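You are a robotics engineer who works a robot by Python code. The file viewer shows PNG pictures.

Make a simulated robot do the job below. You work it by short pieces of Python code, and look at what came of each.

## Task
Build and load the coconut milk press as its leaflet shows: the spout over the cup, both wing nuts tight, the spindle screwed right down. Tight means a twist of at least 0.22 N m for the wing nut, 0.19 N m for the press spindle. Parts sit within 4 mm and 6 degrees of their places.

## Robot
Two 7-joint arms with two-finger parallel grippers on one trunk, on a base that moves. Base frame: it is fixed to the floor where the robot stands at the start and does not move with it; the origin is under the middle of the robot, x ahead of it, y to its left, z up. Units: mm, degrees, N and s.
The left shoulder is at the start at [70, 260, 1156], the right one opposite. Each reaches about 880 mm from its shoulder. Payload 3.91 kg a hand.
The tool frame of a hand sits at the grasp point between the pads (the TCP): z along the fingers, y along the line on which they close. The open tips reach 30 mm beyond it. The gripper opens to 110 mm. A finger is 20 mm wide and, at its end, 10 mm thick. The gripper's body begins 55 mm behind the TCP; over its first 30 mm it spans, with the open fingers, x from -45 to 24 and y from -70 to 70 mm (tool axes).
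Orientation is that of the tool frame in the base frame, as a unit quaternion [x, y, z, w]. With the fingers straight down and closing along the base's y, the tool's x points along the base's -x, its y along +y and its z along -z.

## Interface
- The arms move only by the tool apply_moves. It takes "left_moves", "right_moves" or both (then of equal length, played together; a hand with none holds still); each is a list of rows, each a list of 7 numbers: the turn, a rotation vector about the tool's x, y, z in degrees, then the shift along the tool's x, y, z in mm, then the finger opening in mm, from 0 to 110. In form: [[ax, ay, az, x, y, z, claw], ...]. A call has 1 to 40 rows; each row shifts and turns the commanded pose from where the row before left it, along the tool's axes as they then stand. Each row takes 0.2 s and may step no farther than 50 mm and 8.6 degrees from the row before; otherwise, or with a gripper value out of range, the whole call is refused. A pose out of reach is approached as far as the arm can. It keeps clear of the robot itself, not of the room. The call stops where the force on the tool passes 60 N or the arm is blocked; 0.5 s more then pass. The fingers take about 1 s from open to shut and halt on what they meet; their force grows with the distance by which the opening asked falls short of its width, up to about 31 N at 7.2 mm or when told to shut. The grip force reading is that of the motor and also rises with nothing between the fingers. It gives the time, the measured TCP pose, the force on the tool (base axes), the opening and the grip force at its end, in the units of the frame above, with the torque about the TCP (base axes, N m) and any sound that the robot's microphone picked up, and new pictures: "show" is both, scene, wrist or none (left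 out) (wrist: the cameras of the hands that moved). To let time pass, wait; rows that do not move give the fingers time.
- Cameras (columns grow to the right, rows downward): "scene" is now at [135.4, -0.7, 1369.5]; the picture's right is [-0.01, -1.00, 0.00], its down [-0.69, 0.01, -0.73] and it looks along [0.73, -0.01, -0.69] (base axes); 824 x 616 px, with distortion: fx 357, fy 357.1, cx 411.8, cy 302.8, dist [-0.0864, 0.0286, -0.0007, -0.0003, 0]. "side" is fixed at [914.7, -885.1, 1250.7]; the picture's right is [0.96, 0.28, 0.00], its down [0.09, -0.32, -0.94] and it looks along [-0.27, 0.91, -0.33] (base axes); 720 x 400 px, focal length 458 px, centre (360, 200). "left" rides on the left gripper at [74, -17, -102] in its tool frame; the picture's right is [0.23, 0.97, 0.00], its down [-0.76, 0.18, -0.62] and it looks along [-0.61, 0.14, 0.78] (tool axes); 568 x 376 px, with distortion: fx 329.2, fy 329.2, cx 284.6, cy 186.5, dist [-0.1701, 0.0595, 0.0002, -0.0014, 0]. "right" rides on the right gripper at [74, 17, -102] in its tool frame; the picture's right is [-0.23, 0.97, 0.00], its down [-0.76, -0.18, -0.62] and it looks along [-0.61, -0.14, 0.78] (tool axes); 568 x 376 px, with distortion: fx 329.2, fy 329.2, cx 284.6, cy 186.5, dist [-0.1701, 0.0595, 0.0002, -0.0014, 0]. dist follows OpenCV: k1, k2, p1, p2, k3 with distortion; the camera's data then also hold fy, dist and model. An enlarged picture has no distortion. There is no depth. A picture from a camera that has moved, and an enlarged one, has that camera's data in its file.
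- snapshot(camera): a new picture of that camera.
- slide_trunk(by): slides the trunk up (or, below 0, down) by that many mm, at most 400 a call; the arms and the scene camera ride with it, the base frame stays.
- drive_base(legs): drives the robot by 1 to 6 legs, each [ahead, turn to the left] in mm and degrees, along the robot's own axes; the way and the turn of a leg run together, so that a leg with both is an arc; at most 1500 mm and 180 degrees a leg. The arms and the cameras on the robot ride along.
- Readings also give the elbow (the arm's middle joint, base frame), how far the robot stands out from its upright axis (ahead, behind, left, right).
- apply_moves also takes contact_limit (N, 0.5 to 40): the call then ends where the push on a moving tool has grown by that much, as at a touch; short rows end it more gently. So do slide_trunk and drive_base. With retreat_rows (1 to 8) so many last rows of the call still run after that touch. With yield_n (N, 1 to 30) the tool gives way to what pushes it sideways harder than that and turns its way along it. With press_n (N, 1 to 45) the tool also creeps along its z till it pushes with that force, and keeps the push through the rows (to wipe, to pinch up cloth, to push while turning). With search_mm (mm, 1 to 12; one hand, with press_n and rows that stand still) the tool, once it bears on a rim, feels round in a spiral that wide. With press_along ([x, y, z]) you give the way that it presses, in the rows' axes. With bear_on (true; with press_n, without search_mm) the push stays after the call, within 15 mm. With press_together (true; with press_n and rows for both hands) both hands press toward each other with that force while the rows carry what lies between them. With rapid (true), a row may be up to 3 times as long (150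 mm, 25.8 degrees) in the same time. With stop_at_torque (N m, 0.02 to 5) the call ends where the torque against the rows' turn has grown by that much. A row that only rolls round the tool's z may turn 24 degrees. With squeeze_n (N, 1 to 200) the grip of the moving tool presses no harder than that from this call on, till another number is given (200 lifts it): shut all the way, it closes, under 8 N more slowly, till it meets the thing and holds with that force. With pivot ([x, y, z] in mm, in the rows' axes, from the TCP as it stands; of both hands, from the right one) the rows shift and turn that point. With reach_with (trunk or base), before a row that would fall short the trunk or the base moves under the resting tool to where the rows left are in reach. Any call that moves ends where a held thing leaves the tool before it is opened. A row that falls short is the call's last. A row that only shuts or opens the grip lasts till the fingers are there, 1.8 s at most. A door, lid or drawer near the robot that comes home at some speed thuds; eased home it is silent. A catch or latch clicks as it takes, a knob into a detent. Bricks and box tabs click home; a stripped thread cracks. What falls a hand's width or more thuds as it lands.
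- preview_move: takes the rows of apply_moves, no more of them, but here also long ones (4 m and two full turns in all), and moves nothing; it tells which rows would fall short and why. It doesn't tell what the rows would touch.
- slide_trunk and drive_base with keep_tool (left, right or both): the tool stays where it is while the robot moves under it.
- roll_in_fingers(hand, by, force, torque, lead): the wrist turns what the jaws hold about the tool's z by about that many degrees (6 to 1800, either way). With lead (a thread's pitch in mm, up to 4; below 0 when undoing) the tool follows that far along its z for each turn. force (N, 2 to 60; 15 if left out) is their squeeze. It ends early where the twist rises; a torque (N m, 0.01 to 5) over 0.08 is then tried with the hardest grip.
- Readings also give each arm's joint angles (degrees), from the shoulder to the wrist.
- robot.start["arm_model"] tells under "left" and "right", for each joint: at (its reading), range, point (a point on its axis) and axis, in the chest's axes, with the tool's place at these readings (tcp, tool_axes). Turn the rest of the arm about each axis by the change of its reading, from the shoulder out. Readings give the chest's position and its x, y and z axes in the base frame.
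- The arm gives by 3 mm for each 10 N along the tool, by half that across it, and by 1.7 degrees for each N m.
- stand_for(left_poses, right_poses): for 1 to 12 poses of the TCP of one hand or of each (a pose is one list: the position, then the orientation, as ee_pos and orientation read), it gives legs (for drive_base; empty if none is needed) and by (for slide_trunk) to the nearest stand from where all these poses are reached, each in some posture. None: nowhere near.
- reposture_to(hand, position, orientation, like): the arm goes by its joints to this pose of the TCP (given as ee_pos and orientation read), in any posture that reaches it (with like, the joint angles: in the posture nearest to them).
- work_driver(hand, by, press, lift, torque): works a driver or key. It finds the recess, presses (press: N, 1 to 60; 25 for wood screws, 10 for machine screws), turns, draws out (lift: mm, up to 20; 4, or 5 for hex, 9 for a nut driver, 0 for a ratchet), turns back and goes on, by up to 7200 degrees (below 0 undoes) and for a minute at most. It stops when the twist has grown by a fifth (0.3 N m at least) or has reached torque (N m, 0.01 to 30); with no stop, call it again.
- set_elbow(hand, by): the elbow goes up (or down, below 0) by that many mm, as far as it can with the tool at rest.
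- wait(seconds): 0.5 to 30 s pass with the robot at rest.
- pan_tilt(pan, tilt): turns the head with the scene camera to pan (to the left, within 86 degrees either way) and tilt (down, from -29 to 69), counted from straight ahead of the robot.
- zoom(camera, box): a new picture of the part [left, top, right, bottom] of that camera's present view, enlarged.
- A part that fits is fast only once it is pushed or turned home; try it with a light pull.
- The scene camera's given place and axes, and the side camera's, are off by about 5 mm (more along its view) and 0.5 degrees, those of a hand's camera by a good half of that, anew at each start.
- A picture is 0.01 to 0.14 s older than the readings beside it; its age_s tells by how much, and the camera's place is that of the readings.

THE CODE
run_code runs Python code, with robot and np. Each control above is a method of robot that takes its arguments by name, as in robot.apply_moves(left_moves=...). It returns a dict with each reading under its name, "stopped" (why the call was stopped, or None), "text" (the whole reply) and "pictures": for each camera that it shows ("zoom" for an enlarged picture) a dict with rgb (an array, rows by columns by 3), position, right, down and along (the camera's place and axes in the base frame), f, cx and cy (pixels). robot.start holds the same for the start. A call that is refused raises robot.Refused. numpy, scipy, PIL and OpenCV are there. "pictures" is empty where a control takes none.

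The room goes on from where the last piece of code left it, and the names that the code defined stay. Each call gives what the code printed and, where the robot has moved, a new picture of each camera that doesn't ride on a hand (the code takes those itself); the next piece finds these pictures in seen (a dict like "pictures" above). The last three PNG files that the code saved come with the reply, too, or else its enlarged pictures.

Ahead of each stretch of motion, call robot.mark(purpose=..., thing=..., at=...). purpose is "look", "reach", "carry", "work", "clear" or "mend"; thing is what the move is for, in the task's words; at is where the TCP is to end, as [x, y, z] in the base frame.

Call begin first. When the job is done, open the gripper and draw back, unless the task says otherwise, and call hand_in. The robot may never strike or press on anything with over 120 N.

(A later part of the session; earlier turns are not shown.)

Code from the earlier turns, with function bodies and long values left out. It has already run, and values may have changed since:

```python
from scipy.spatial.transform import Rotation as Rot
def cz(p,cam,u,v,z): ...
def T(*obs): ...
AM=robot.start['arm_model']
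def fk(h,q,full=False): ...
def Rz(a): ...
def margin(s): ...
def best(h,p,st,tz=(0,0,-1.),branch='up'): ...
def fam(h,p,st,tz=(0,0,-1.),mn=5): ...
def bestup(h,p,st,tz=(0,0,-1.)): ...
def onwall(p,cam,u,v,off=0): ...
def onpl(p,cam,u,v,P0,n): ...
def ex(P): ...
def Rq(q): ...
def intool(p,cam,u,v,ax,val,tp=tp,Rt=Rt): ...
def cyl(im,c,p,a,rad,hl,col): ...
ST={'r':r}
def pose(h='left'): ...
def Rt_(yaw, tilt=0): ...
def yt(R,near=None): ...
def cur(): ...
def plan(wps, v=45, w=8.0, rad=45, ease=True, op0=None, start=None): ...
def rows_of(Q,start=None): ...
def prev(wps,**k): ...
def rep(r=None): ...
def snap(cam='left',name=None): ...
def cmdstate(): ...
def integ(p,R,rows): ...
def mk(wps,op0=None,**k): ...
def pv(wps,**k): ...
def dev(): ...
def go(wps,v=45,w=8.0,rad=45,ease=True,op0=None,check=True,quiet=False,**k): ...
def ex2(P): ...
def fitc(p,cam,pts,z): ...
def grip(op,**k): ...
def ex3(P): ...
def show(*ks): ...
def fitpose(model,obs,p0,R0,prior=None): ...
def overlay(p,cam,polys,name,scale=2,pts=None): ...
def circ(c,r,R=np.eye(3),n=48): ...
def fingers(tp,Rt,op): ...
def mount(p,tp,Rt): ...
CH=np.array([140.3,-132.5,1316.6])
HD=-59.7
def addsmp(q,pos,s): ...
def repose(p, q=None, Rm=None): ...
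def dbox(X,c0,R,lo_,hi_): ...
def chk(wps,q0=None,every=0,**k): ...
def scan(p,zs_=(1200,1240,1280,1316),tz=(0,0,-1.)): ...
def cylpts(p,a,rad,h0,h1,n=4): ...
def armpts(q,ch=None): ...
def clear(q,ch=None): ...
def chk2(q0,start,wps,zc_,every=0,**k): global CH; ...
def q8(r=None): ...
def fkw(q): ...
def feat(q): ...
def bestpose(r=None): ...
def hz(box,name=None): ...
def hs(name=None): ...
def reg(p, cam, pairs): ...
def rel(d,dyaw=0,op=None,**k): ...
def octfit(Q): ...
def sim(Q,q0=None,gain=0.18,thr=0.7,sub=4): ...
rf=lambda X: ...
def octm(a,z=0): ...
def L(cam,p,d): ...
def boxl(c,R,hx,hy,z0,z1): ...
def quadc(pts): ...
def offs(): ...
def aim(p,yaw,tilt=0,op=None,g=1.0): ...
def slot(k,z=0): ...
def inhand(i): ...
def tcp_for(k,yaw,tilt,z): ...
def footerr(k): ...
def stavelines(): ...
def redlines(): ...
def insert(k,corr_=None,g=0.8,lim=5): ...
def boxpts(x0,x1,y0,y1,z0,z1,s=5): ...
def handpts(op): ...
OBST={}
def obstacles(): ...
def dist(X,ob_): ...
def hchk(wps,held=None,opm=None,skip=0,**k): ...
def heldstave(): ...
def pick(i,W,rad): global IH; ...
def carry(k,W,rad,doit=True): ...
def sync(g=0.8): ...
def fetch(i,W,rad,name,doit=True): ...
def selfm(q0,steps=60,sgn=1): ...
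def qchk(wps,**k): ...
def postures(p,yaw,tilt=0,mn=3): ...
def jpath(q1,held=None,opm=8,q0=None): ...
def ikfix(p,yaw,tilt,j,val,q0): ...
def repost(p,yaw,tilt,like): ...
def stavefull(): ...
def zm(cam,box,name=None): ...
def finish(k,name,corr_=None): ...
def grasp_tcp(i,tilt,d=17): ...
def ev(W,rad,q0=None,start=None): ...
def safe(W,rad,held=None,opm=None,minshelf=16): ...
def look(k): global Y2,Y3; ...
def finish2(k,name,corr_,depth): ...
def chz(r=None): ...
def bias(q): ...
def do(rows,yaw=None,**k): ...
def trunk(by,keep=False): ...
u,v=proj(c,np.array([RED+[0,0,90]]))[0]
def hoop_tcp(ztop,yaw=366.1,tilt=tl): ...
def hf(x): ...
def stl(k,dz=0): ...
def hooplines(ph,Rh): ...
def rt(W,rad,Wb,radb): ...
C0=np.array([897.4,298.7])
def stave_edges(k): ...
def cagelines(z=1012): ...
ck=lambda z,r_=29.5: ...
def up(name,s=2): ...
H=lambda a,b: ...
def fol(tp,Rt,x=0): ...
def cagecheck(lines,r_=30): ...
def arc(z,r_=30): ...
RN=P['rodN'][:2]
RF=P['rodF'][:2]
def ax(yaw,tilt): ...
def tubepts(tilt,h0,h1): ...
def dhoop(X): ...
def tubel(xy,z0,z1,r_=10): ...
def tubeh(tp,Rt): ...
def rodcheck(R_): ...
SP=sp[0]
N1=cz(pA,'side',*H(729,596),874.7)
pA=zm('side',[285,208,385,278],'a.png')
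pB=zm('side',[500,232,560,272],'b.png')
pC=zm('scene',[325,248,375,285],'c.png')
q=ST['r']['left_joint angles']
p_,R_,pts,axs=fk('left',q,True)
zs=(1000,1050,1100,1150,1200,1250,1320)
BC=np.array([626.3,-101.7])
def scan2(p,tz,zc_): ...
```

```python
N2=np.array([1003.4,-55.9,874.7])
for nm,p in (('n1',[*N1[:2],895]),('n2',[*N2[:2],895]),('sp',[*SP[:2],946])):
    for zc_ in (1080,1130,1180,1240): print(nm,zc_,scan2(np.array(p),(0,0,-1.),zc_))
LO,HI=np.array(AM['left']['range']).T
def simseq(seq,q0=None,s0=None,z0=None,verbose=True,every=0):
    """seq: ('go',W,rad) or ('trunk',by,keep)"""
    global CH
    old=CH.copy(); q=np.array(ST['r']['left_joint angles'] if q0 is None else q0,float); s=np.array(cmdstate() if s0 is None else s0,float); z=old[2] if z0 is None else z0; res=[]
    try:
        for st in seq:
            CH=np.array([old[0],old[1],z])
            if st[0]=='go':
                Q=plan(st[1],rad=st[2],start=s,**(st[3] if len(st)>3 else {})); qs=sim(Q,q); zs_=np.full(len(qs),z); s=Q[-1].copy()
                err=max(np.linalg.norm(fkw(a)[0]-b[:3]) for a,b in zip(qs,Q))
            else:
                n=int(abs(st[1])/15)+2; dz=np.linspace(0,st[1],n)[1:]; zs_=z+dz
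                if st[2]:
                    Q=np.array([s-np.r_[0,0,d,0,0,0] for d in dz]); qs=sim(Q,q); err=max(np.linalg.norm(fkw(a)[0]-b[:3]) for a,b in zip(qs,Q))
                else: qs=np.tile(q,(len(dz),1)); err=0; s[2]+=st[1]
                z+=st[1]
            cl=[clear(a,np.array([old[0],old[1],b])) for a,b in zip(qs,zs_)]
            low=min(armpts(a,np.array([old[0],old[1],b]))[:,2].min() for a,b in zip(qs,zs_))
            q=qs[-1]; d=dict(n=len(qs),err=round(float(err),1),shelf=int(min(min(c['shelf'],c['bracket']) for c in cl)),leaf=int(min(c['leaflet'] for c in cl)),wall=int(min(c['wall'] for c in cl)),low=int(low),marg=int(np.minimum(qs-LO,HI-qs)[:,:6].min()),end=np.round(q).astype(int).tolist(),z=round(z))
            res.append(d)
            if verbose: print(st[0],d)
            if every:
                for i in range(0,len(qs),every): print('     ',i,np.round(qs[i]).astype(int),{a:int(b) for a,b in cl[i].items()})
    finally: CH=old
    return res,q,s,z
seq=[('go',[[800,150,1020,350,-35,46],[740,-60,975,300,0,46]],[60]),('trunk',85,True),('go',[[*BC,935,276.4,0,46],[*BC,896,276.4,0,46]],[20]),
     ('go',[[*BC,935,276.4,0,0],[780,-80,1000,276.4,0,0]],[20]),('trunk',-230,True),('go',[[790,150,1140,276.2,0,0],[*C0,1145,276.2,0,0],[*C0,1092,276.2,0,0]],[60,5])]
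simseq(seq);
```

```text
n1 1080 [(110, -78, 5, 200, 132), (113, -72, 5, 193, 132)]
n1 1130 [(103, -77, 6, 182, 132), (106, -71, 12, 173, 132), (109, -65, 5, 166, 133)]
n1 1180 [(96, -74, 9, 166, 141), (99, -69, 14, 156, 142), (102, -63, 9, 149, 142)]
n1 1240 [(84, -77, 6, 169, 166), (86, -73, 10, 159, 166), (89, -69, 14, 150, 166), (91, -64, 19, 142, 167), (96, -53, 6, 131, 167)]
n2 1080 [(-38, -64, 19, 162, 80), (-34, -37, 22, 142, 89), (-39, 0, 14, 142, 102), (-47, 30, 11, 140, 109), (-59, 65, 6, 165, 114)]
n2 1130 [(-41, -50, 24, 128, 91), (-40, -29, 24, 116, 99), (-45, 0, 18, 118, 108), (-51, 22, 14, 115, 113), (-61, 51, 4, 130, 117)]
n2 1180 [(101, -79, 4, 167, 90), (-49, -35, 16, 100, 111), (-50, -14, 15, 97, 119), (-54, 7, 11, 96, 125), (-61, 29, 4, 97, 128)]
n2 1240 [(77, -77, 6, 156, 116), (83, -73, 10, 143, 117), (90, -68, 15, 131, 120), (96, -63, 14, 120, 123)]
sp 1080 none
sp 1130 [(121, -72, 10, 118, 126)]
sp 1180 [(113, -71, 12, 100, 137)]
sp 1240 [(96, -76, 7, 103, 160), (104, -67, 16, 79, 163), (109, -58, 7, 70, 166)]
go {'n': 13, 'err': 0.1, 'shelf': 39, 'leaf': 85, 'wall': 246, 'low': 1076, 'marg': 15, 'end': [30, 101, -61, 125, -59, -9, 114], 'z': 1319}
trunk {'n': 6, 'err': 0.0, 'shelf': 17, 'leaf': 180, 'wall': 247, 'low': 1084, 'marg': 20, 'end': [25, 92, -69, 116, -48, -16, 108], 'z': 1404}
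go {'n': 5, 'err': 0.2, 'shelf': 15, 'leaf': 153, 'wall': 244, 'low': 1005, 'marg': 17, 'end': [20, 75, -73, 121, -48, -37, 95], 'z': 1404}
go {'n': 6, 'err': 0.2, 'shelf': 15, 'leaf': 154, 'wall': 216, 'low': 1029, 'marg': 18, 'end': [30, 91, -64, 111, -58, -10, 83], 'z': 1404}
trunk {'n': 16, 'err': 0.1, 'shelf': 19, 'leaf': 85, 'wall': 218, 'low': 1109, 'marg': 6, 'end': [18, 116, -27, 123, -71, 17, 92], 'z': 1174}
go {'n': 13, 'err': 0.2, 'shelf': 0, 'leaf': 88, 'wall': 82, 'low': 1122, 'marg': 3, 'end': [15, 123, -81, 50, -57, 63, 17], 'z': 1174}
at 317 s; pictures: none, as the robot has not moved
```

```python
def famq(p,yaw,tilt,zc_,mn=3):
    R=Rt_(yaw,tilt); s,m,E=fam('left',p,(CH[0],CH[1],HD,zc_),tz=R[:,2],mn=mn); out=[]
    for a,mm,e in zip(s,m,E):
        if a[5]<-80: continue
        R0=fkw(list(a)+[0])[1]; M=R0.T@R; j7=-np.degrees(np.arctan2(M[1,0],M[0,0])); q=list(a)+[j7]
        c=clear(q,np.array([CH[0],CH[1],zc_])); out.append(q+[mm,min(c['shelf'],c['bracket']),c['leaflet'],c['wall'],*e])
    return np.array(out)
def show(p,yaw,zc_,step=3,tilt=0):
    F=famq(p,yaw,tilt,zc_); print('--',np.round(p),zc_,len(F))
    if len(F):
        F=F[np.lexsort((F[:,4],F[:,2]>0))]
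        for f in F[::step]: print('  ',np.round(f[:7]).astype(int),'m%d sh%d lf%d wl%d'%tuple(f[7:11]),np.round(f[11:]).astype(int))
show([*C0,1140],276,1160); show([*RF,1135],366,1180); show([*RN,1135],366,1085); show([*RN,1135],366,1120)
```

```text
-- [ 897.  299. 1140.] 1160 29
   [ -6 113 -92  20 -74  99  -9] m8 sh34 lf68 wl80 [ 717  110 1278]
   [  3 121 -84  36 -64  80   6] m20 sh13 lf82 wl82 [ 690  115 1330]
   [  7 126 -85  46 -49  76  21] m21 sh17 lf89 wl82 [ 670  120 1356]
   [  7 129 -89  52 -31  75  36] m17 sh26 lf93 wl81 [ 657  120 1372]
   [  7 131 -95  55 -12  75  51] m16 sh30 lf96 wl81 [ 650  119 1381]
   [   6  131 -101   56    7   75   66] m16 sh37 lf96 wl84 [ 649  119 1382]
   [   6  129 -107   53   27   75   81] m17 sh47 lf93 wl90 [ 652  124 1375]
   [   8  127 -113   48   45   75   96] m20 sh60 lf87 wl90 [ 655  135 1361]
   [  13  123 -117   39   60   79  111] m23 sh76 lf76 wl86 [ 658  153 1338]
   [  25  118 -116   25   72   91  126] m11 sh81 lf56 wl82 [ 660  180 1296]
-- [ 888.  384. 1135.] 1180 13
   [  20  114 -111   23  -32   89  116] m11 sh85 lf70 wl84 [ 681  165 1297]
   [  20  119 -111   32  -15   85  131] m19 sh80 lf78 wl82 [ 666  169 1322]
   [  22  120 -115   34    2   84  146] m21 sh88 lf79 wl83 [ 658  175 1327]
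   [  26  119 -121   30   20   85  161] m18 sh103 lf74 wl88 [ 653  186 1318]
   [  37  116 -129   18   36   93  176] m5 sh130 lf57 wl92 [ 653  203 1280]
-- [ 907.  214. 1135.] 1085 34
   [-19 125 -84  31 -79 105  81] m5 sh38 lf63 wl78 [ 716   47 1264]
   [-10 130 -74  40 -70  87  96] m13 sh28 lf66 wl80 [ 690   55 1301]
   [ -5 134 -74  49 -57  81 111] m13 sh23 lf67 wl80 [ 667   62 1325]
   [ -2 137 -77  55 -40  80 126] m9 sh20 lf70 wl79 [ 650   65 1341]
   [ -1 139 -82  60 -22  79 141] m7 sh20 lf73 wl79 [ 639   66 1351]
   [ -1 140 -87  61  -2  79 156] m7 sh21 lf74 wl82 [ 635   66 1354]
   [ -2 139 -93  60  17  79 171] m7 sh24 lf72 wl88 [ 636   69 1352]
   [  -1  138  -97   57   36   79 -174] m9 sh33 lf68 wl88 [ 641   77 1344]
   [   0  135 -101   51   53   81 -159] m12 sh40 lf59 wl84 [ 647   91 1329]
   [   4  131 -101   42   67   85 -144] m16 sh42 lf47 wl80 [ 654  112 1307]
   [  12  125  -94   33   77   99 -129] m6 sh43 lf27 wl79 [ 661  139 1274]
   [165  53 101  34 -77  97  86] m5 sh34 lf65 wl80 [ 707   49 1278]
-- [ 907.  214. 1135.] 1120 27
   [ -5 127 -66  41 -80  75  91] m3 sh13 lf76 wl81 [ 690   73 1325]
   [  0 131 -68  51 -66  72 106] m15 sh9 lf79 wl80 [ 668   80 1348]
   [  1 135 -72  58 -49  72 121] m12 sh10 lf83 wl80 [ 652   80 1366]
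   [  1 137 -78  63 -30  73 136] m9 sh12 lf87 wl79 [ 642   76 1378]
   [ -1 139 -85  66  -9  73 151] m8 sh13 lf90 wl81 [ 638   70 1384]
   [ -2 139 -91  65  11  73 166] m8 sh15 lf91 wl86 [ 641   67 1384]
   [  -4  137  -98   63   32   73 -179] m9 sh23 lf89 wl88 [ 648   68 1377]
   [  -4  135 -103   58   51   72 -164] m12 sh28 lf84 wl87 [ 657   75 1364]
   [  -3  131 -107   50   68   72 -149] m16 sh37 lf76 wl81 [ 666   89 1346]
at 317 s; pictures: none, as the robot has not moved
```

```python
show([*BC,896],276,1400,1); show([*BC,896],276,1375,1); show([*N1[:2],895],345,1160,1); show([*N2[:2],895],366,1160,2); show([*N2[:2],895],366,1100,3); show([*SP[:2],946],320,1160,1)
```

```text
-- [ 626. -102.  896.] 1400 3
   [-16  64 -19 121 -71 -40  91] m12 sh174 lf82 wl297 [ 679  124 1222]
   [ 31  76 -86 122 -46 -36  96] m12 sh72 lf154 wl244 [ 743   64 1297]
   [ 67   4 131 121  67 -39 121] m12 sh244 lf153 wl340 [ 612 -330 1236]
-- [ 626. -102.  896.] 1375 1
   [  62   77 -120  126  -41  -36  101] m7 sh57 lf154 wl234 [ 760   41 1309]
-- [ 918. -377.  895.] 1160 10
   [ 100   41 -122   45  -76   23  140] m7 sh172 lf137 wl123 [ 749 -207 1194]
   [ 103   40 -131   49  -71   28  145] m13 sh163 lf137 wl126 [ 748 -206 1206]
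   [ 105   40 -139   52  -65   32  150] m8 sh155 lf137 wl128 [ 746 -206 1218]
   [ 109   18  143   61   41   42 -135] m4 sh158 lf141 wl120 [ 690 -288 1253]
   [ 108   17  138   59   48   40 -130] m8 sh165 lf141 wl119 [ 689 -293 1245]
   [ 106   17  134   57   54   38 -125] m13 sh173 lf141 wl119 [ 688 -297 1235]
   [ 104   16  129   54   61   35 -120] m18 sh182 lf141 wl119 [ 688 -301 1225]
   [ 101   16  124   51   67   31 -115] m17 sh191 lf141 wl119 [ 688 -303 1214]
   [  99   15  118   48   73   27 -110] m11 sh200 lf141 wl120 [ 689 -304 1202]
   [  97   15  112   44   78   21 -105] m5 sh207 lf141 wl120 [ 691 -304 1190]
-- [1003.  -56.  895.] 1160 28
   [ 116   72 -142   48  -75   23  131] m5 sh158 lf87 wl5 [ 772    4 1198]
   [-46 117  -7  62 -43  40 156] m19 sh111 lf101 wl9 [ 765  -12 1253]
   [-46 120 -18  65 -29  43 166] m20 sh104 lf106 wl13 [ 762  -25 1267]
   [-47 124 -27  67 -14  45 176] m19 sh104 lf111 wl15 [ 761  -41 1276]
   [ -50  127  -35   67    0   46 -174] m16 sh106 lf116 wl15 [ 760  -59 1279]
   [ -53  130  -41   67   15   45 -164] m12 sh102 lf120 wl13 [ 761  -76 1276]
   [ -58  132  -48   65   30   43 -154] m8 sh104 lf122 wl9 [ 763  -92 1267]
   [-57 109  26  51 -69  28 136] m8 sh145 lf89 wl5 [ 771    4 1210]
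   [-50 113   6  57 -57  36 146] m16 sh124 lf95 wl6 [ 768   -2 1233]
   [ 127   50  139   67   15   45 -164] m8 sh102 lf120 wl13 [ 761  -76 1276]
   [ 122   48  132   65   30   43 -154] m14 sh104 lf122 wl9 [ 763  -92 1267]
   [ 117   47  126   62   44   40 -144] m20 sh112 lf123 wl7 [ 766 -105 1252]
   [ 111   46  120   57   57   35 -134] m26 sh127 lf123 wl5 [ 769 -115 1232]
   [ 104   46  112   51   70   28 -124] m14 sh149 lf123 wl6 [ 772 -120 1209]
-- [1003.  -56.  895.] 1100 33
   [-39 117  -5  59 -58  41 146] m25 sh146 lf83 wl6 [ 758   -6 1215]
   [-37 123 -21  65 -37  47 161] m23 sh132 lf90 wl11 [ 750  -21 1241]
   [-39 128 -34  68 -15  50 176] m18 sh130 lf98 wl15 [ 746  -42 1255]
   [ -43  132  -44   69    8   50 -169] m14 sh129 lf105 wl15 [ 745  -67 1257]
   [ -50  135  -53   66   30   48 -154] m12 sh130 lf111 wl9 [ 749  -90 1246]
   [ -57  136  -62   61   52   44 -139] m8 sh142 lf114 wl6 [ 756 -107 1224]
   [-44 114  11  53 -71  34 136] m12 sh164 lf79 wl5 [ 763   -1 1193]
   [ 138   49  139   69    0   50 -174] m7 sh132 lf103 wl15 [ 745  -59 1258]
   [ 133   46  130   67   23   49 -159] m17 sh128 lf109 wl11 [ 747  -83 1251]
   [ 125   45  121   63   45   46 -144] m26 sh136 lf113 wl7 [ 754 -102 1232]
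   [ 117   45  111   56   65   38 -129] m18 sh157 lf116 wl5 [ 762 -114 1203]
-- [ 860. -358.  946.] 1160 10
   [ 116   48 -132   76  -72   22  135] m11 sh107 lf131 wl184 [ 756 -146 1261]
   [-59 135  35  79 -62  28 140] m7 sh99 lf133 wl184 [ 746 -153 1286]
   [-55 139  24  81 -53  32 145] m8 sh102 lf135 wl184 [ 736 -162 1305]
   [-53 142  15  82 -43  34 150] m4 sh101 lf137 wl182 [ 725 -173 1321]
   [ 123   12  143   84   32   37 -170] m4 sh144 lf141 wl175 [ 644 -292 1337]
   [ 120    9  137   83   41   35 -165] m10 sh151 lf142 wl175 [ 638 -308 1325]
   [ 117    7  130   81   51   32 -160] m17 sh159 lf142 wl176 [ 632 -322 1309]
   [ 113    5  122   79   60   29 -155] m23 sh162 lf143 wl175 [ 627 -336 1291]
   [ 108    3  114   77   70   24 -150] m13 sh161 lf143 wl175 [ 624 -348 1267]
   [ 103    2  103   73   81   16 -145] m3 sh161 lf144 wl175 [ 623 -359 1238]
at 317 s; pictures: none, as the robot has not moved
```

```python
for W,rad in (([[800,150,1020,350,-35,46],[720,-60,960,300,0,46],[*BC,930,276.4,0,46],[*BC,896,276.4,0,46]],[60,50,15]),
          ([[810,120,1000,330,-45,46],[740,-90,950,290,-15,46],[*BC,930,276.4,0,46],[*BC,896,276.4,0,46]],[60,50,15])):
    simseq([('go',W,rad)],every=2); print(pv(W,rad=rad))
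```

```text
go {'n': 16, 'err': 0.1, 'shelf': 41, 'leaf': 84, 'wall': 242, 'low': 1005, 'marg': 5, 'end': [29, 82, -70, 135, -64, -33, 110], 'z': 1319}
      0 [  61  131 -121  117    4  -35  123] {'shelf': 185, 'bracket': 220, 'leaflet': 92, 'wall': 246}
      2 [  56  132 -119  120    3  -24  117] {'shelf': 177, 'bracket': 213, 'leaflet': 84, 'wall': 262}
      4 [  49  128 -114  122   -1  -17  113] {'shelf': 149, 'bracket': 195, 'leaflet': 86, 'wall': 270}
      6 [  41  123 -103  125  -11  -14  111] {'shelf': 115, 'bracket': 161, 'leaflet': 92, 'wall': 274}
      8 [ 35 116 -89 127 -26 -14 112] {'shelf': 77, 'bracket': 129, 'leaflet': 110, 'wall': 275}
      10 [ 32 105 -73 129 -47 -14 114] {'shelf': 44, 'bracket': 98, 'leaflet': 143, 'wall': 272}
      12 [ 32  94 -67 135 -62 -21 115] {'shelf': 55, 'bracket': 97, 'leaflet': 152, 'wall': 254}
      14 [ 31  83 -68 138 -67 -31 113] {'shelf': 103, 'bracket': 139, 'leaflet': 127, 'wall': 242}
16 rows: every row is in reach
go {'n': 16, 'err': 0.2, 'shelf': 50, 'leaf': 63, 'wall': 240, 'low': 1005, 'marg': 5, 'end': [40, 83, -82, 135, -62, -33, 110], 'z': 1319}
      0 [  63  131 -123  116    7  -35  119] {'shelf': 191, 'bracket': 230, 'leaflet': 87, 'wall': 245}
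      2 [  64  131 -128  116   16  -23  104] {'shelf': 202, 'bracket': 245, 'leaflet': 67, 'wall': 259}
      4 [  62  129 -130  116   19  -13   94] {'shelf': 192, 'bracket': 237, 'leaflet': 63, 'wall': 264}
      6 [  56  124 -125  118   15   -8   88] {'shelf': 151, 'bracket': 199, 'leaflet': 76, 'wall': 267}
      8 [  47  117 -111  123    1  -11   88] {'shelf': 97, 'bracket': 147, 'leaflet': 90, 'wall': 272}
      10 [ 43 109 -93 126 -21 -15  91] {'shelf': 59, 'bracket': 108, 'leaflet': 125, 'wall': 272}
      12 [ 42  98 -82 132 -46 -22  99] {'shelf': 51, 'bracket': 93, 'leaflet': 148, 'wall': 263}
      14 [ 42  84 -81 138 -65 -31 113] {'shelf': 96, 'bracket': 136, 'leaflet': 132, 'wall': 241}
16 rows: every row is in reach
at 317 s; pictures: scene, side
```

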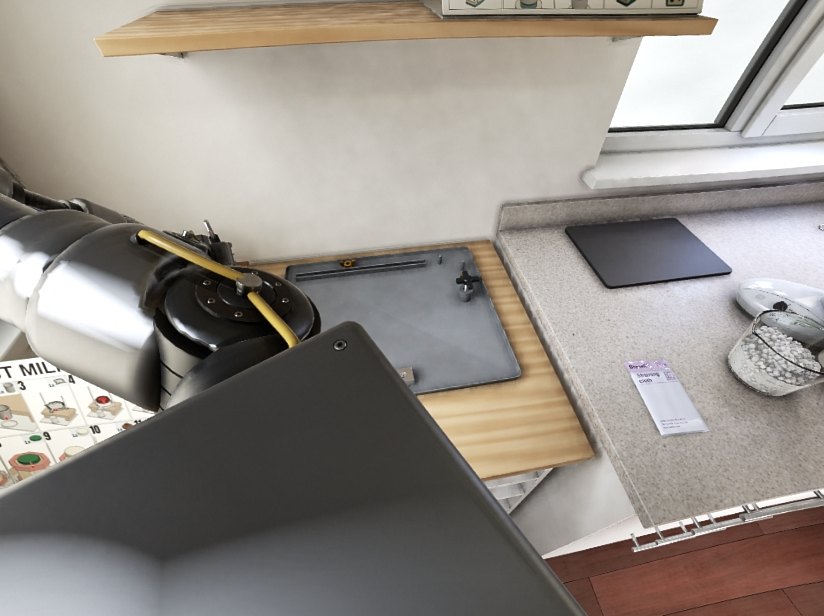

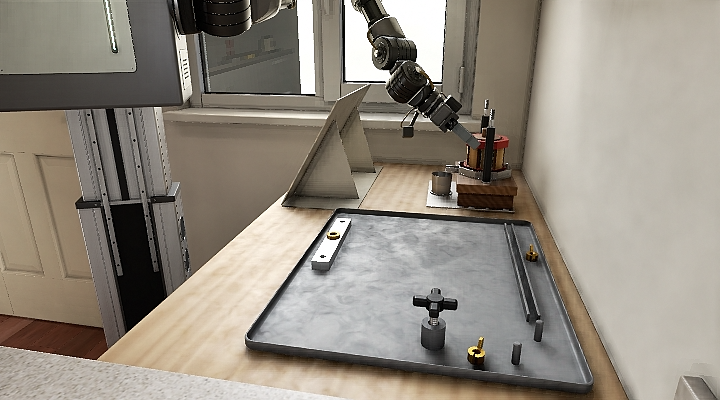

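```python
OBST.pop('bar',None)
for tl_ in (-15,-22,-30):
    a=ax(276.4,tl_); dep=(873-864.5-10*np.sin(np.radians(-tl_)))/np.cos(np.radians(tl_)); 
    g=np.array([*BC,873])-(30-dep+1)*a; off=g-[*BC,863]
    pl=np.array([*C0,1108])+off
    seq=[('go',[[810,130,1005,330,-45,46],[730,-70,955,290,tl_,46],[*(g+[0,0,32]),276.4,tl_,46],[*g,276.4,tl_,46]],[60,50,15]),
         ('go',[[*(g+[5,0,40]),276.4,tl_,0],[780,40,990,276.4,tl_,0],[*(pl+[-100,-10,12]),276.1,tl_,0],[*(pl+[0,0,10]),276.1,tl_,0],[*pl,276.1,tl_,0],[*(pl-[0,0,49]),276.1,tl_,0]],[20,80,40,8,1])]
    print(tl_,g,pl); simseq(seq); print(pv(seq[0][1],rad=seq[0][2]))
```

```text
-15 [625.58 -95.3  897.03] [ 896.68  305.1  1142.03]
go {'n': 16, 'err': 0.2, 'shelf': 48, 'leaf': 65, 'wall': 245, 'low': 992, 'marg': 6, 'end': [35, 93, -97, 135, -17, -35, 78], 'z': 1319}
go {'n': 17, 'err': 0.2, 'shelf': 48, 'leaf': 92, 'wall': 82, 'low': 1015, 'marg': 5, 'end': [39, 114, -111, 51, -17, 65, 43], 'z': 1319}
16 rows: every row is in reach
-22 [625.22 -92.07 896.99] [ 896.32  308.33 1141.99]
go {'n': 16, 'err': 0.2, 'shelf': 55, 'leaf': 61, 'wall': 245, 'low': 982, 'marg': 7, 'end': [39, 95, -111, 134, 2, -30, 64], 'z': 1319}
go {'n': 17, 'err': 0.2, 'shelf': 55, 'leaf': 70, 'wall': 83, 'low': 1006, 'marg': 6, 'end': [49, 113, -120, 45, -9, 74, 47], 'z': 1319}
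16 rows: every row is in reach
-30 [624.8  -88.3  896.35] [ 895.9   312.1  1141.35]
go {'n': 15, 'err': 0.2, 'shelf': 63, 'leaf': 25, 'wall': 245, 'low': 970, 'marg': 9, 'end': [43, 95, -126, 132, 21, -23, 53], 'z': 1319}
go {'n': 17, 'err': 0.2, 'shelf': 60, 'leaf': 34, 'wall': 84, 'low': 993, 'marg': 8, 'end': [66, 111, -133, 33, -1, 85, 53], 'z': 1319}
15 rows: every row is in reach
at 317 s; pictures: scene, side
```

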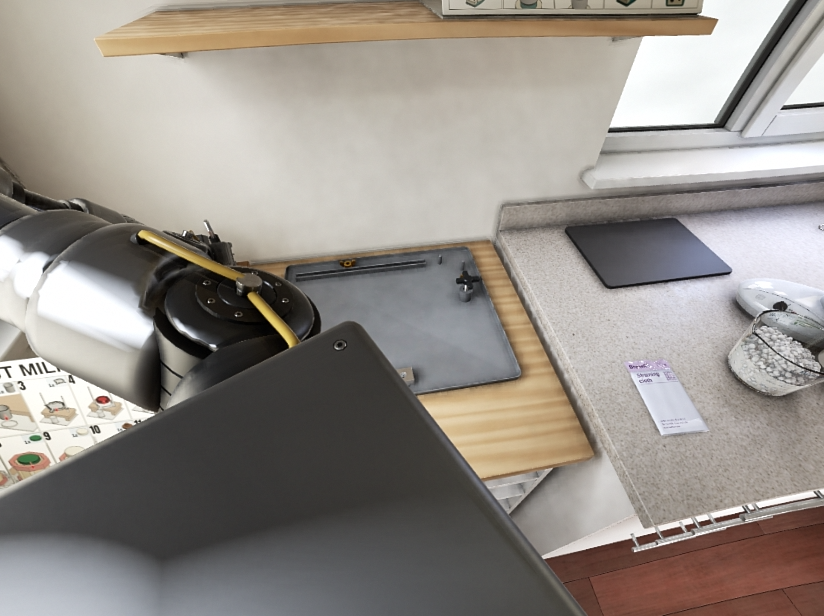

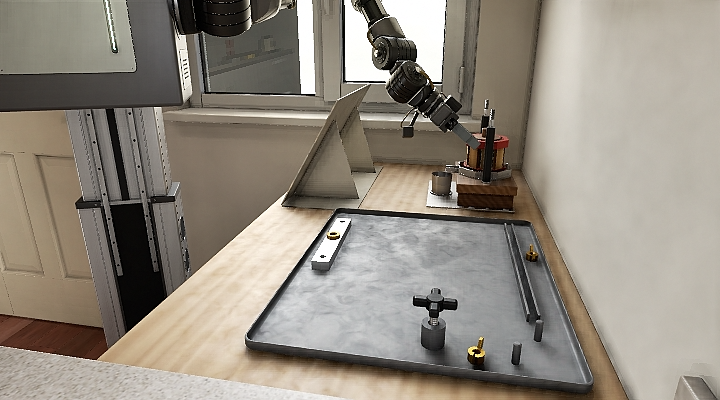

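```python
tl_=-18; a=ax(276.4,tl_); g=np.array([*BC,872.5])-24.6*a; print(g, (g+30*a)[2]-10*np.sin(np.radians(18)))
OBST['rim']=('box',np.array([586,-102,869]),Rz(5.2),np.array([-2,-300,-6]),np.array([2,170,7]))
W=[[810,130,1005,330,-45,40],[730,-70,962,290,tl_,44],[*(g+[0,0,42]),276.4,tl_,44],[*(g+[0,0,26]),276.4,tl_,44]]; rad=[60,50,15]
robot.mark(purpose='reach',thing='cross bar',at=[float(x) for x in g])
def barl(c,R):  # c: centre of the underside
    return boxl(c,R,15.8,105,0,18)+[circ(c+R@[0,0,26.5],13,R),circ(c+R@[0,0,26.5],7.5,R),circ(c+R@[0,85,18],6,R),circ(c+R@[0,-85,18],6,R)]
if safe(W,rad):
    go(W,rad=rad); tp,Rt=bestpose(); print(g,offs(),tp,{k:int(x) for k,x in clear(ST['r']['left_joint angles']).items()})
    BL=barl(np.array([*BC,863]),Rz(6.4))
    h=hs(); overlay(h,'left',BL,'h1.png',scale=2)
    pS=zm('side',[280,205,390,280]); overlay(pS,'side',fingers(tp,Rt,44)+BL,'a1.png',scale=2)
```

```text
[625.45 -94.15 895.9 ] 864.2741248682568
{'n': 16, 'err': np.float64(0.2), 'shelf': 49, 'leaf': 64, 'j1': (36, 63), 'j5': -21, 'q4': 115, 'end': [37, 98, -99, 139, -14, -33, 75]} 16 rows: every row is in reach
   hand: {'hoop': 15.6, 'tubeN': 17.2, 'rim': 15.4, 'rodN': 22.2}
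stop: None | tcp [624.1 -94.7 922.5] yaw 276.60 tilt -18.03 roll 0.19 open 44.0 grip 0.0 F [0.0, -0.7, -0.2] M [-0.02, -0.05, 0.0]
   q [38.0, 97.9, -100.2, 138.8, -13.6, -33.3, 74.8] elbow [717.9, 145.6, 1335.1] chest z 1318.2 t 321.0
   >> left joints allow a turn about the tool's z of: [240.0, -90.0]
   meas-cmd [-1.35 -0.55  0.6 ] [-0.01, -0.19, 0.2] right [156.6, -520.4, 1364.0]
[625.45 -94.15 895.9 ] [-1.54 -0.74  0.9 ] [623.91 -94.89 922.8 ] {'shelf': 57, 'bracket': 98, 'leaflet': 89, 'wall': 261}
at 321 s; pictures: scene, side, h1.png, a1.png
```

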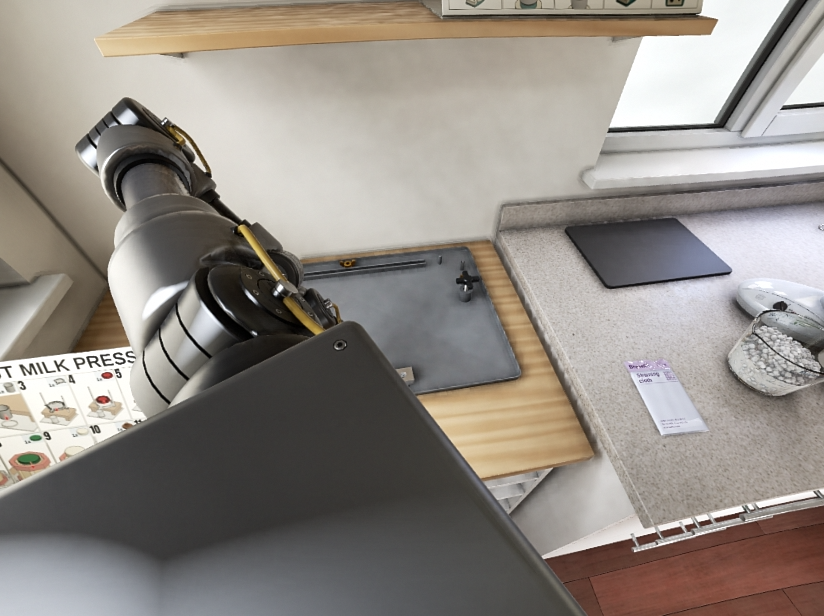

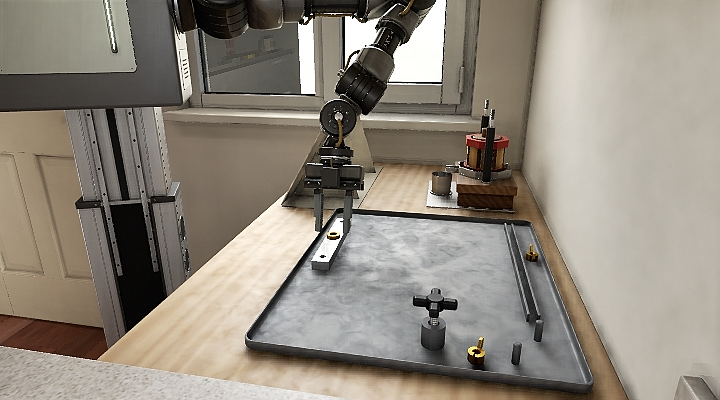

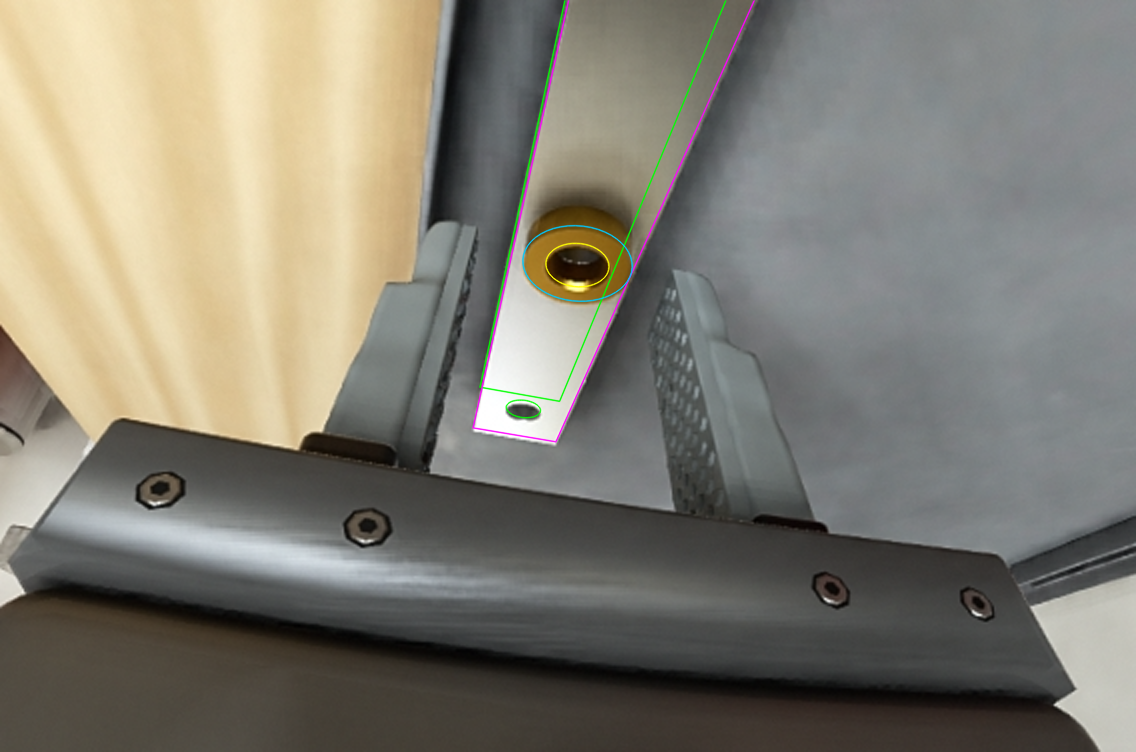

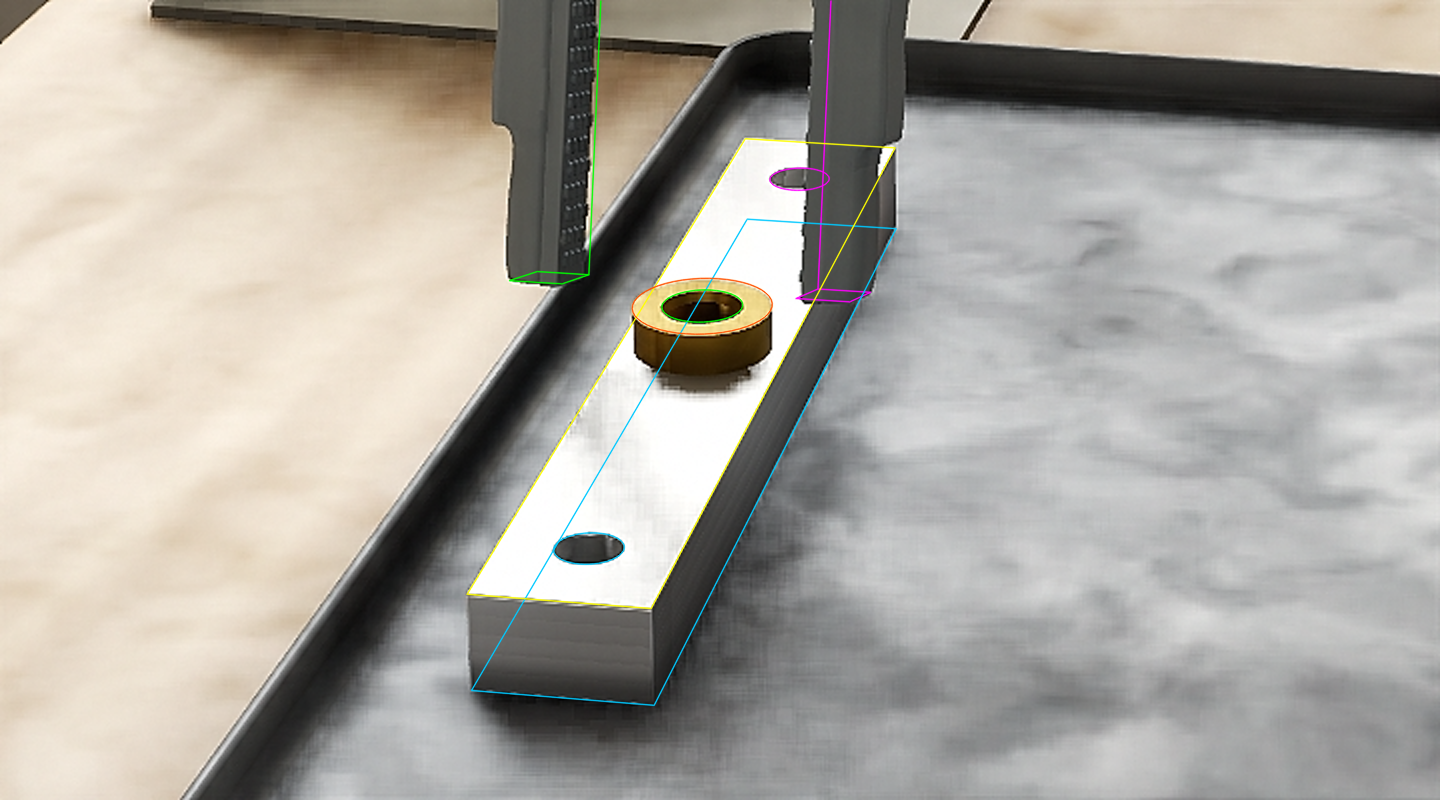

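```python
import inspect
print(bestpose()[0], ST['cmd'][0], offs(), cmdstate())
p=hz([0,0,568,376])
BCc=np.array([626.3,-101.7,863.]); Rb=Rot.from_euler('z',6.4,degrees=True).as_matrix()
overlay(p,'left',barl(BCc,Rb)+fingers(g,Rt_(276.4,-18),44),'a.png',1)
```

```text
[624.06 -94.84 922.96] [625.45 -94.15 921.9 ] [-1.39 -0.69  1.06] [625.45 -94.15 921.9  276.4  -18.    44.  ]
at 321 s; pictures: a.png
```

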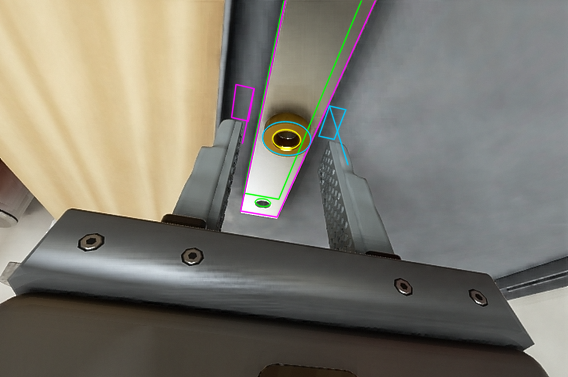

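```python
robot.mark(purpose='reach',thing='cross bar',at=[float(x) for x in g])
W=[aim(g,276.4,-18,44,g=0.8)]
r=go(W,v=20,contact_limit=6)
print(bestpose()[0])
p=hz([0,0,568,376])
overlay(p,'left',barl(BCc,Rb)+fingers(bestpose()[0],bestpose()[1],44),'a.png',2)
```

```text
stop: None | tcp [625.5 -93.1 895.6] yaw 276.57 tilt -18.02 roll 0.03 open 44.0 grip 0.0 F [0.1, -0.8, 0.1] M [0.02, 0.01, 0.0]
   q [36.0, 94.5, -103.1, 134.9, -7.7, -33.3, 71.3] elbow [722.9, 133.6, 1316.2] chest z 1318.2 t 322.6
   >> left joints allow a turn about the tool's z of: [240.0, -100.0]
   meas-cmd [-1.06  0.49  0.55] [-0.02, -0.03, 0.17] right [157.1, -520.4, 1364.0]
[625.49 -92.87 896.21]
at 323 s; pictures: scene, side, a.png
```

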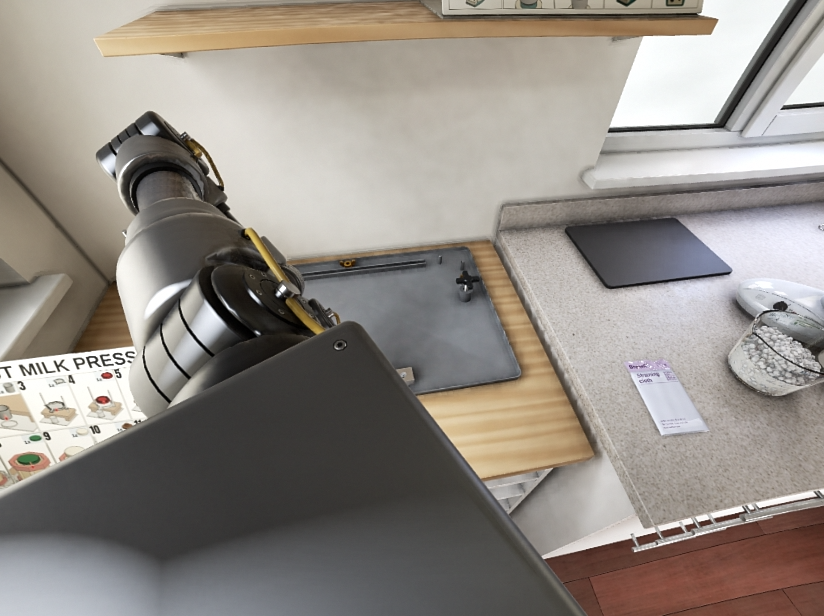

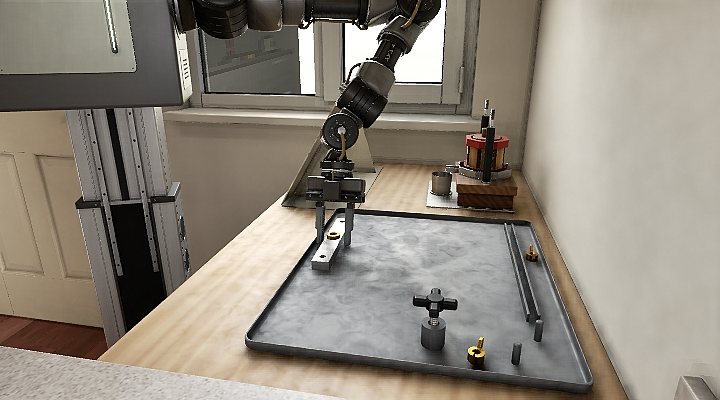

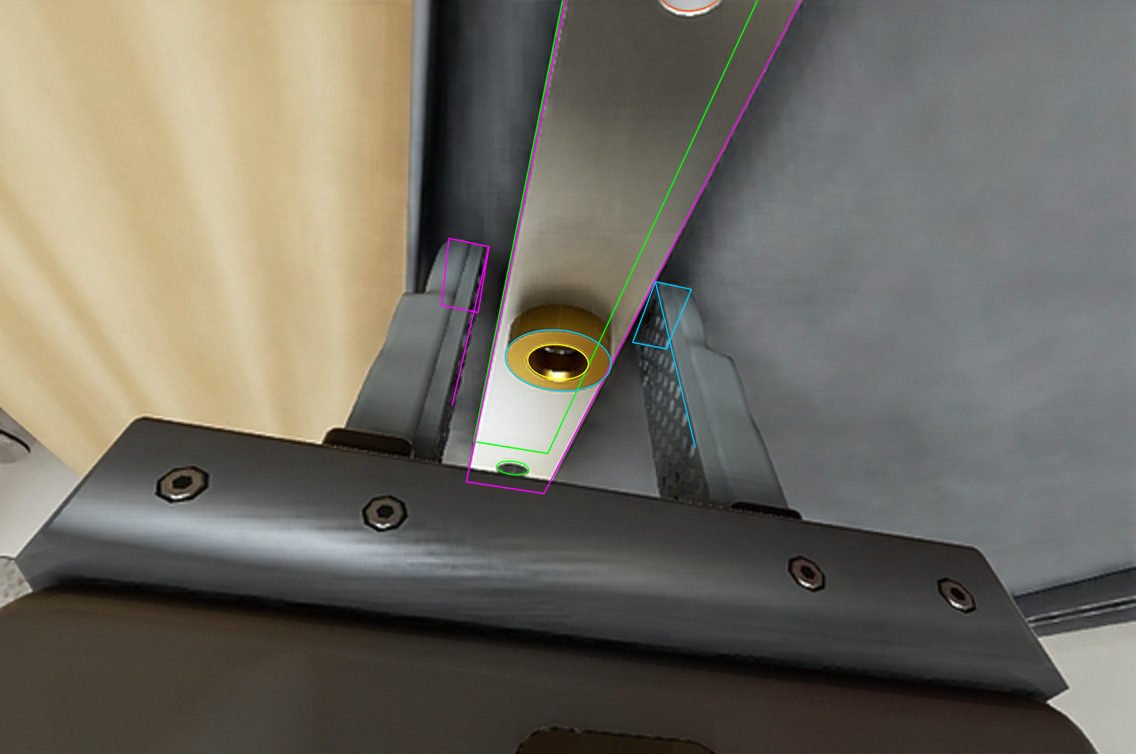

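```python
r=grip(0,squeeze_n=200)
tp,Rt=bestpose(); print(tp)
p=hz([0,0,568,376])
overlay(p,'left',barl(BCc,Rb)+fingers(tp,Rt,r['left_opening']),'a.png',2)
```

```text
stop: None | tcp [625.6 -93.  895.3] yaw 276.57 tilt -18.02 roll 0.03 open 32.1 grip 31.1 F [-0.2, -0.4, 0.0] M [-0.07, 0.04, -0.03]
   q [36.0, 94.5, -103.1, 134.9, -7.6, -33.2, 71.2] elbow [722.9, 133.6, 1316.2] chest z 1318.2 t 323.6
   >> left joints allow a turn about the tool's z of: [240.0, -100.0]
[625.46 -93.42 896.44]
at 324 s; pictures: scene, side, a.png
```

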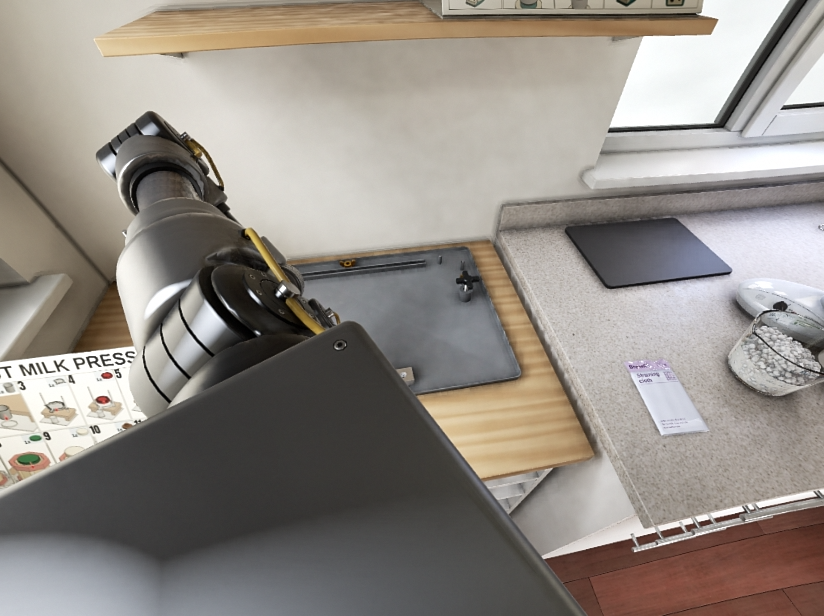

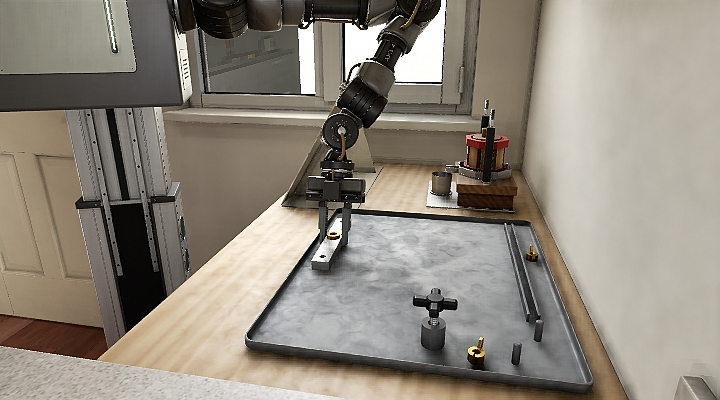

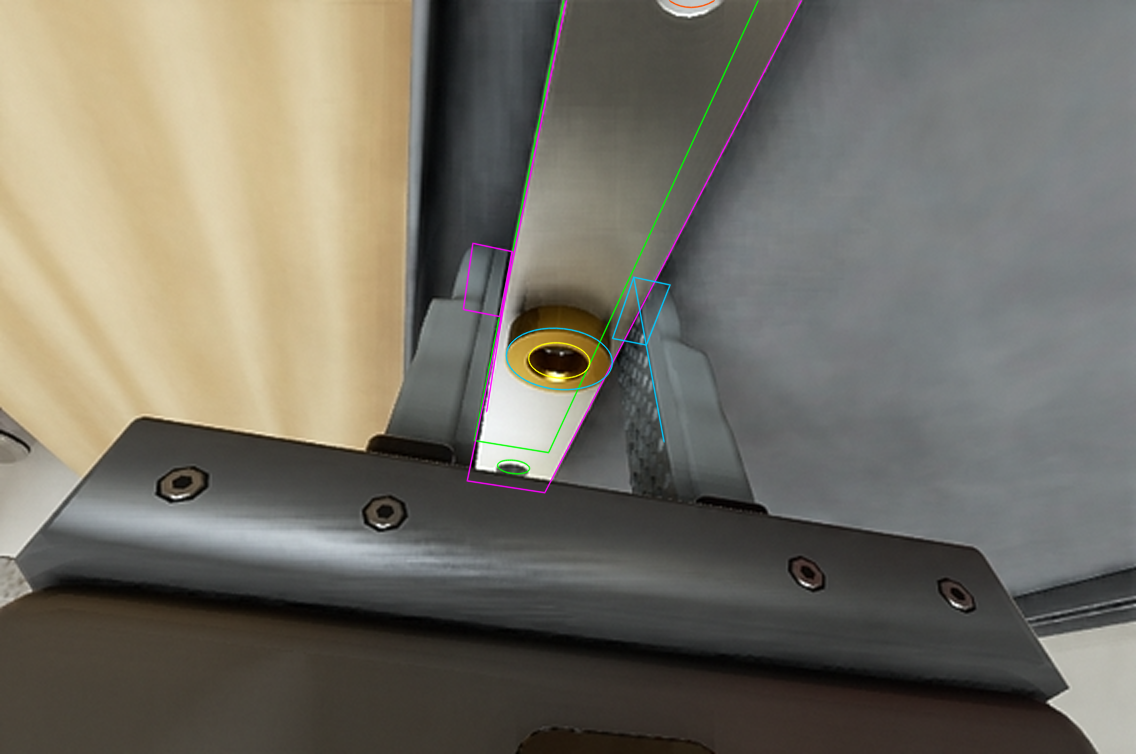

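```python
tp,Rt=bestpose()
ctop=cz(p,'left',558.3/2-0.25,361.5/2-0.25,863+26.5); h1=cz(p,'left',513/2-.25,469/2-.25,881); 
print(ctop,h1,np.linalg.norm((h1-ctop)[:2]),np.degrees(np.arctan2(*(ctop-h1)[[1,0]])))
cb=np.r_[ctop[:2],863.]
BH=Rt.T@(cb-tp); RBH=Rt.T@Rot.from_euler('z',6.5,degrees=True).as_matrix(); print(BH,np.round(RBH,3))
mid=(np.array(RN[:2])+np.array(RF[:2]))/2; print(mid,RN,RF,np.degrees(np.arctan2(*(np.array(RF[:2])-np.array(RN[:2]))[[1,0]])))
Rp=Rt_(276.2,-18); pl=np.r_[mid,1108]-Rp@BH; print(pl)
held=np.concatenate([BH+ (RBH@np.array([x,y,z])) for x in (-16,16) for y in np.linspace(-105,105,22) for z in (0,18)]).reshape(-1,3)
W=[[*(tp+[5,0,40]),276.4,-18,0],[780,40,990,276.2,-18,0],[*(pl+[-100,-10,12]),276.2,-18,0],[*(pl+[0,0,10]),276.2,-18,0],[*pl,276.2,-18,0]]
print(safe(W,[20,80,40,8],held=held,opm=32))
```

```text
[ 626.31 -102.04  889.5 ] [ 636.31 -188.29  881.  ] 86.82431524537881 96.61414589748867
[ 2.12 -0.16 34.48] [[-0.    0.95 -0.31]
 [ 1.    0.    0.  ]
 [ 0.   -0.31 -0.95]]
[897.63 298.99] [906.77 214.4 ] [888.49 383.58] 96.16984848818375
[ 896.86  307.59 1141.45]
{'n': 16, 'err': np.float64(0.2), 'shelf': 51, 'leaf': 82, 'j1': (34, 38), 'j5': -17, 'q4': 49, 'end': [36, 117, -109, 49, -13, 73, 46]} 16 rows: every row is in reach
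   hand: {'traytop': 0.4, 'rim': 10.9, 'held-traytop': 0.0, 'held-rim': 21.1, 'held-rodN': 13.0, 'held-rodF': 13.1}
True
at 324 s; pictures: scene, side
```

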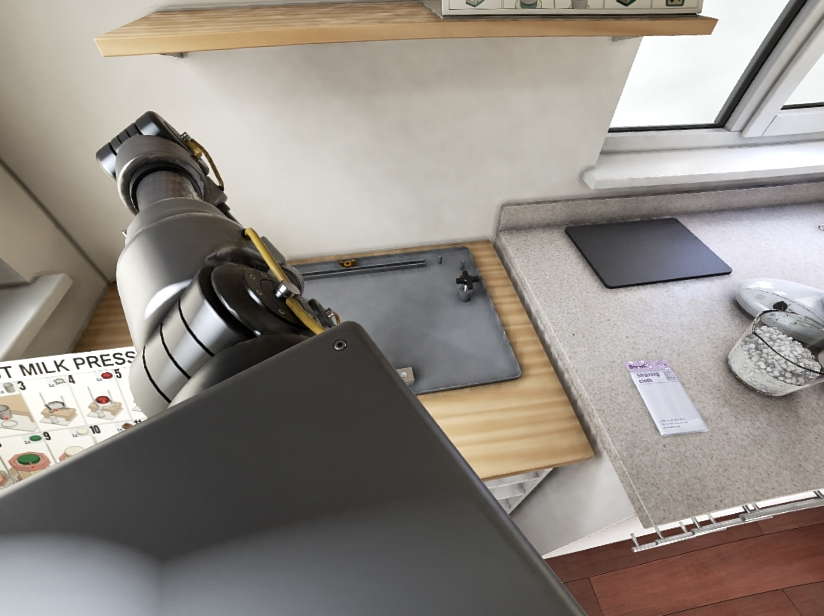

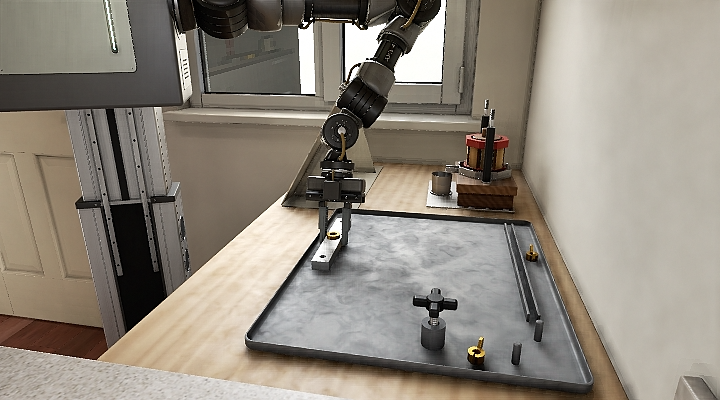

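```python
robot.mark(purpose='carry',thing='cross bar',at=[float(x) for x in pl-[0,0,49]])
pl[2]+=2
W=[[*(tp+[5,0,40]),276.4,-18,0],[780,40,990,276.25,-18,0],[*(pl+[-100,-10,12]),276.25,-18,0],[*(pl+[0,0,10]),276.25,-18,0],[*pl,276.25,-18,0]]
r=go(W,v=36,rad=[20,80,40,8])
tp,Rt=bestpose(); print(tp,pl)
def barnow():
    tp,Rt=bestpose(); return tp+Rt@BH, Rt@RBH
c,R=barnow(); print(c,c+R@[0,85,0],c+R@[0,-85,0])
def rods(): return [circ(np.r_[RN[:2],1100.6],4,np.eye(3)),circ(np.r_[RF[:2],1100.6],4,np.eye(3)),circ(np.r_[RN[:2],1059],9,np.eye(3)),circ(np.r_[RF[:2],1059],9,np.eye(3))]
p=hz([0,0,568,376])
overlay(p,'left',barl(c,R)+rods(),'a.png',2)
ps=zm('side',[u-45,v-60,u+45,v+20],'b.png')
```

```text
stop: None | tcp [ 894.3  307.4 1143. ] yaw 276.59 tilt -18.10 roll 0.10 open 32.1 grip 30.5 F [-1.0, 0.1, -4.0] M [0.01, 0.01, 0.0]
   q [36.1, 117.8, -107.2, 50.0, -17.1, 72.5, 43.6] elbow [652.9, 196.0, 1435.6] chest z 1318.7 t 328.5
   >> left joints allow a turn about the tool's z of: [280.0, -170.0]
   meas-cmd [-2.56 -0.19 -0.45] [-0.09, -0.11, 0.34] right [157.8, -519.0, 1365.3]
[ 894.33  306.69 1144.35] [ 896.86  307.59 1143.45]
[ 895.21  298.05 1110.92] [ 885.54  382.5  1110.86] [ 904.89  213.61 1110.97]
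at 329 s; pictures: scene, side, a.png, b.png
```

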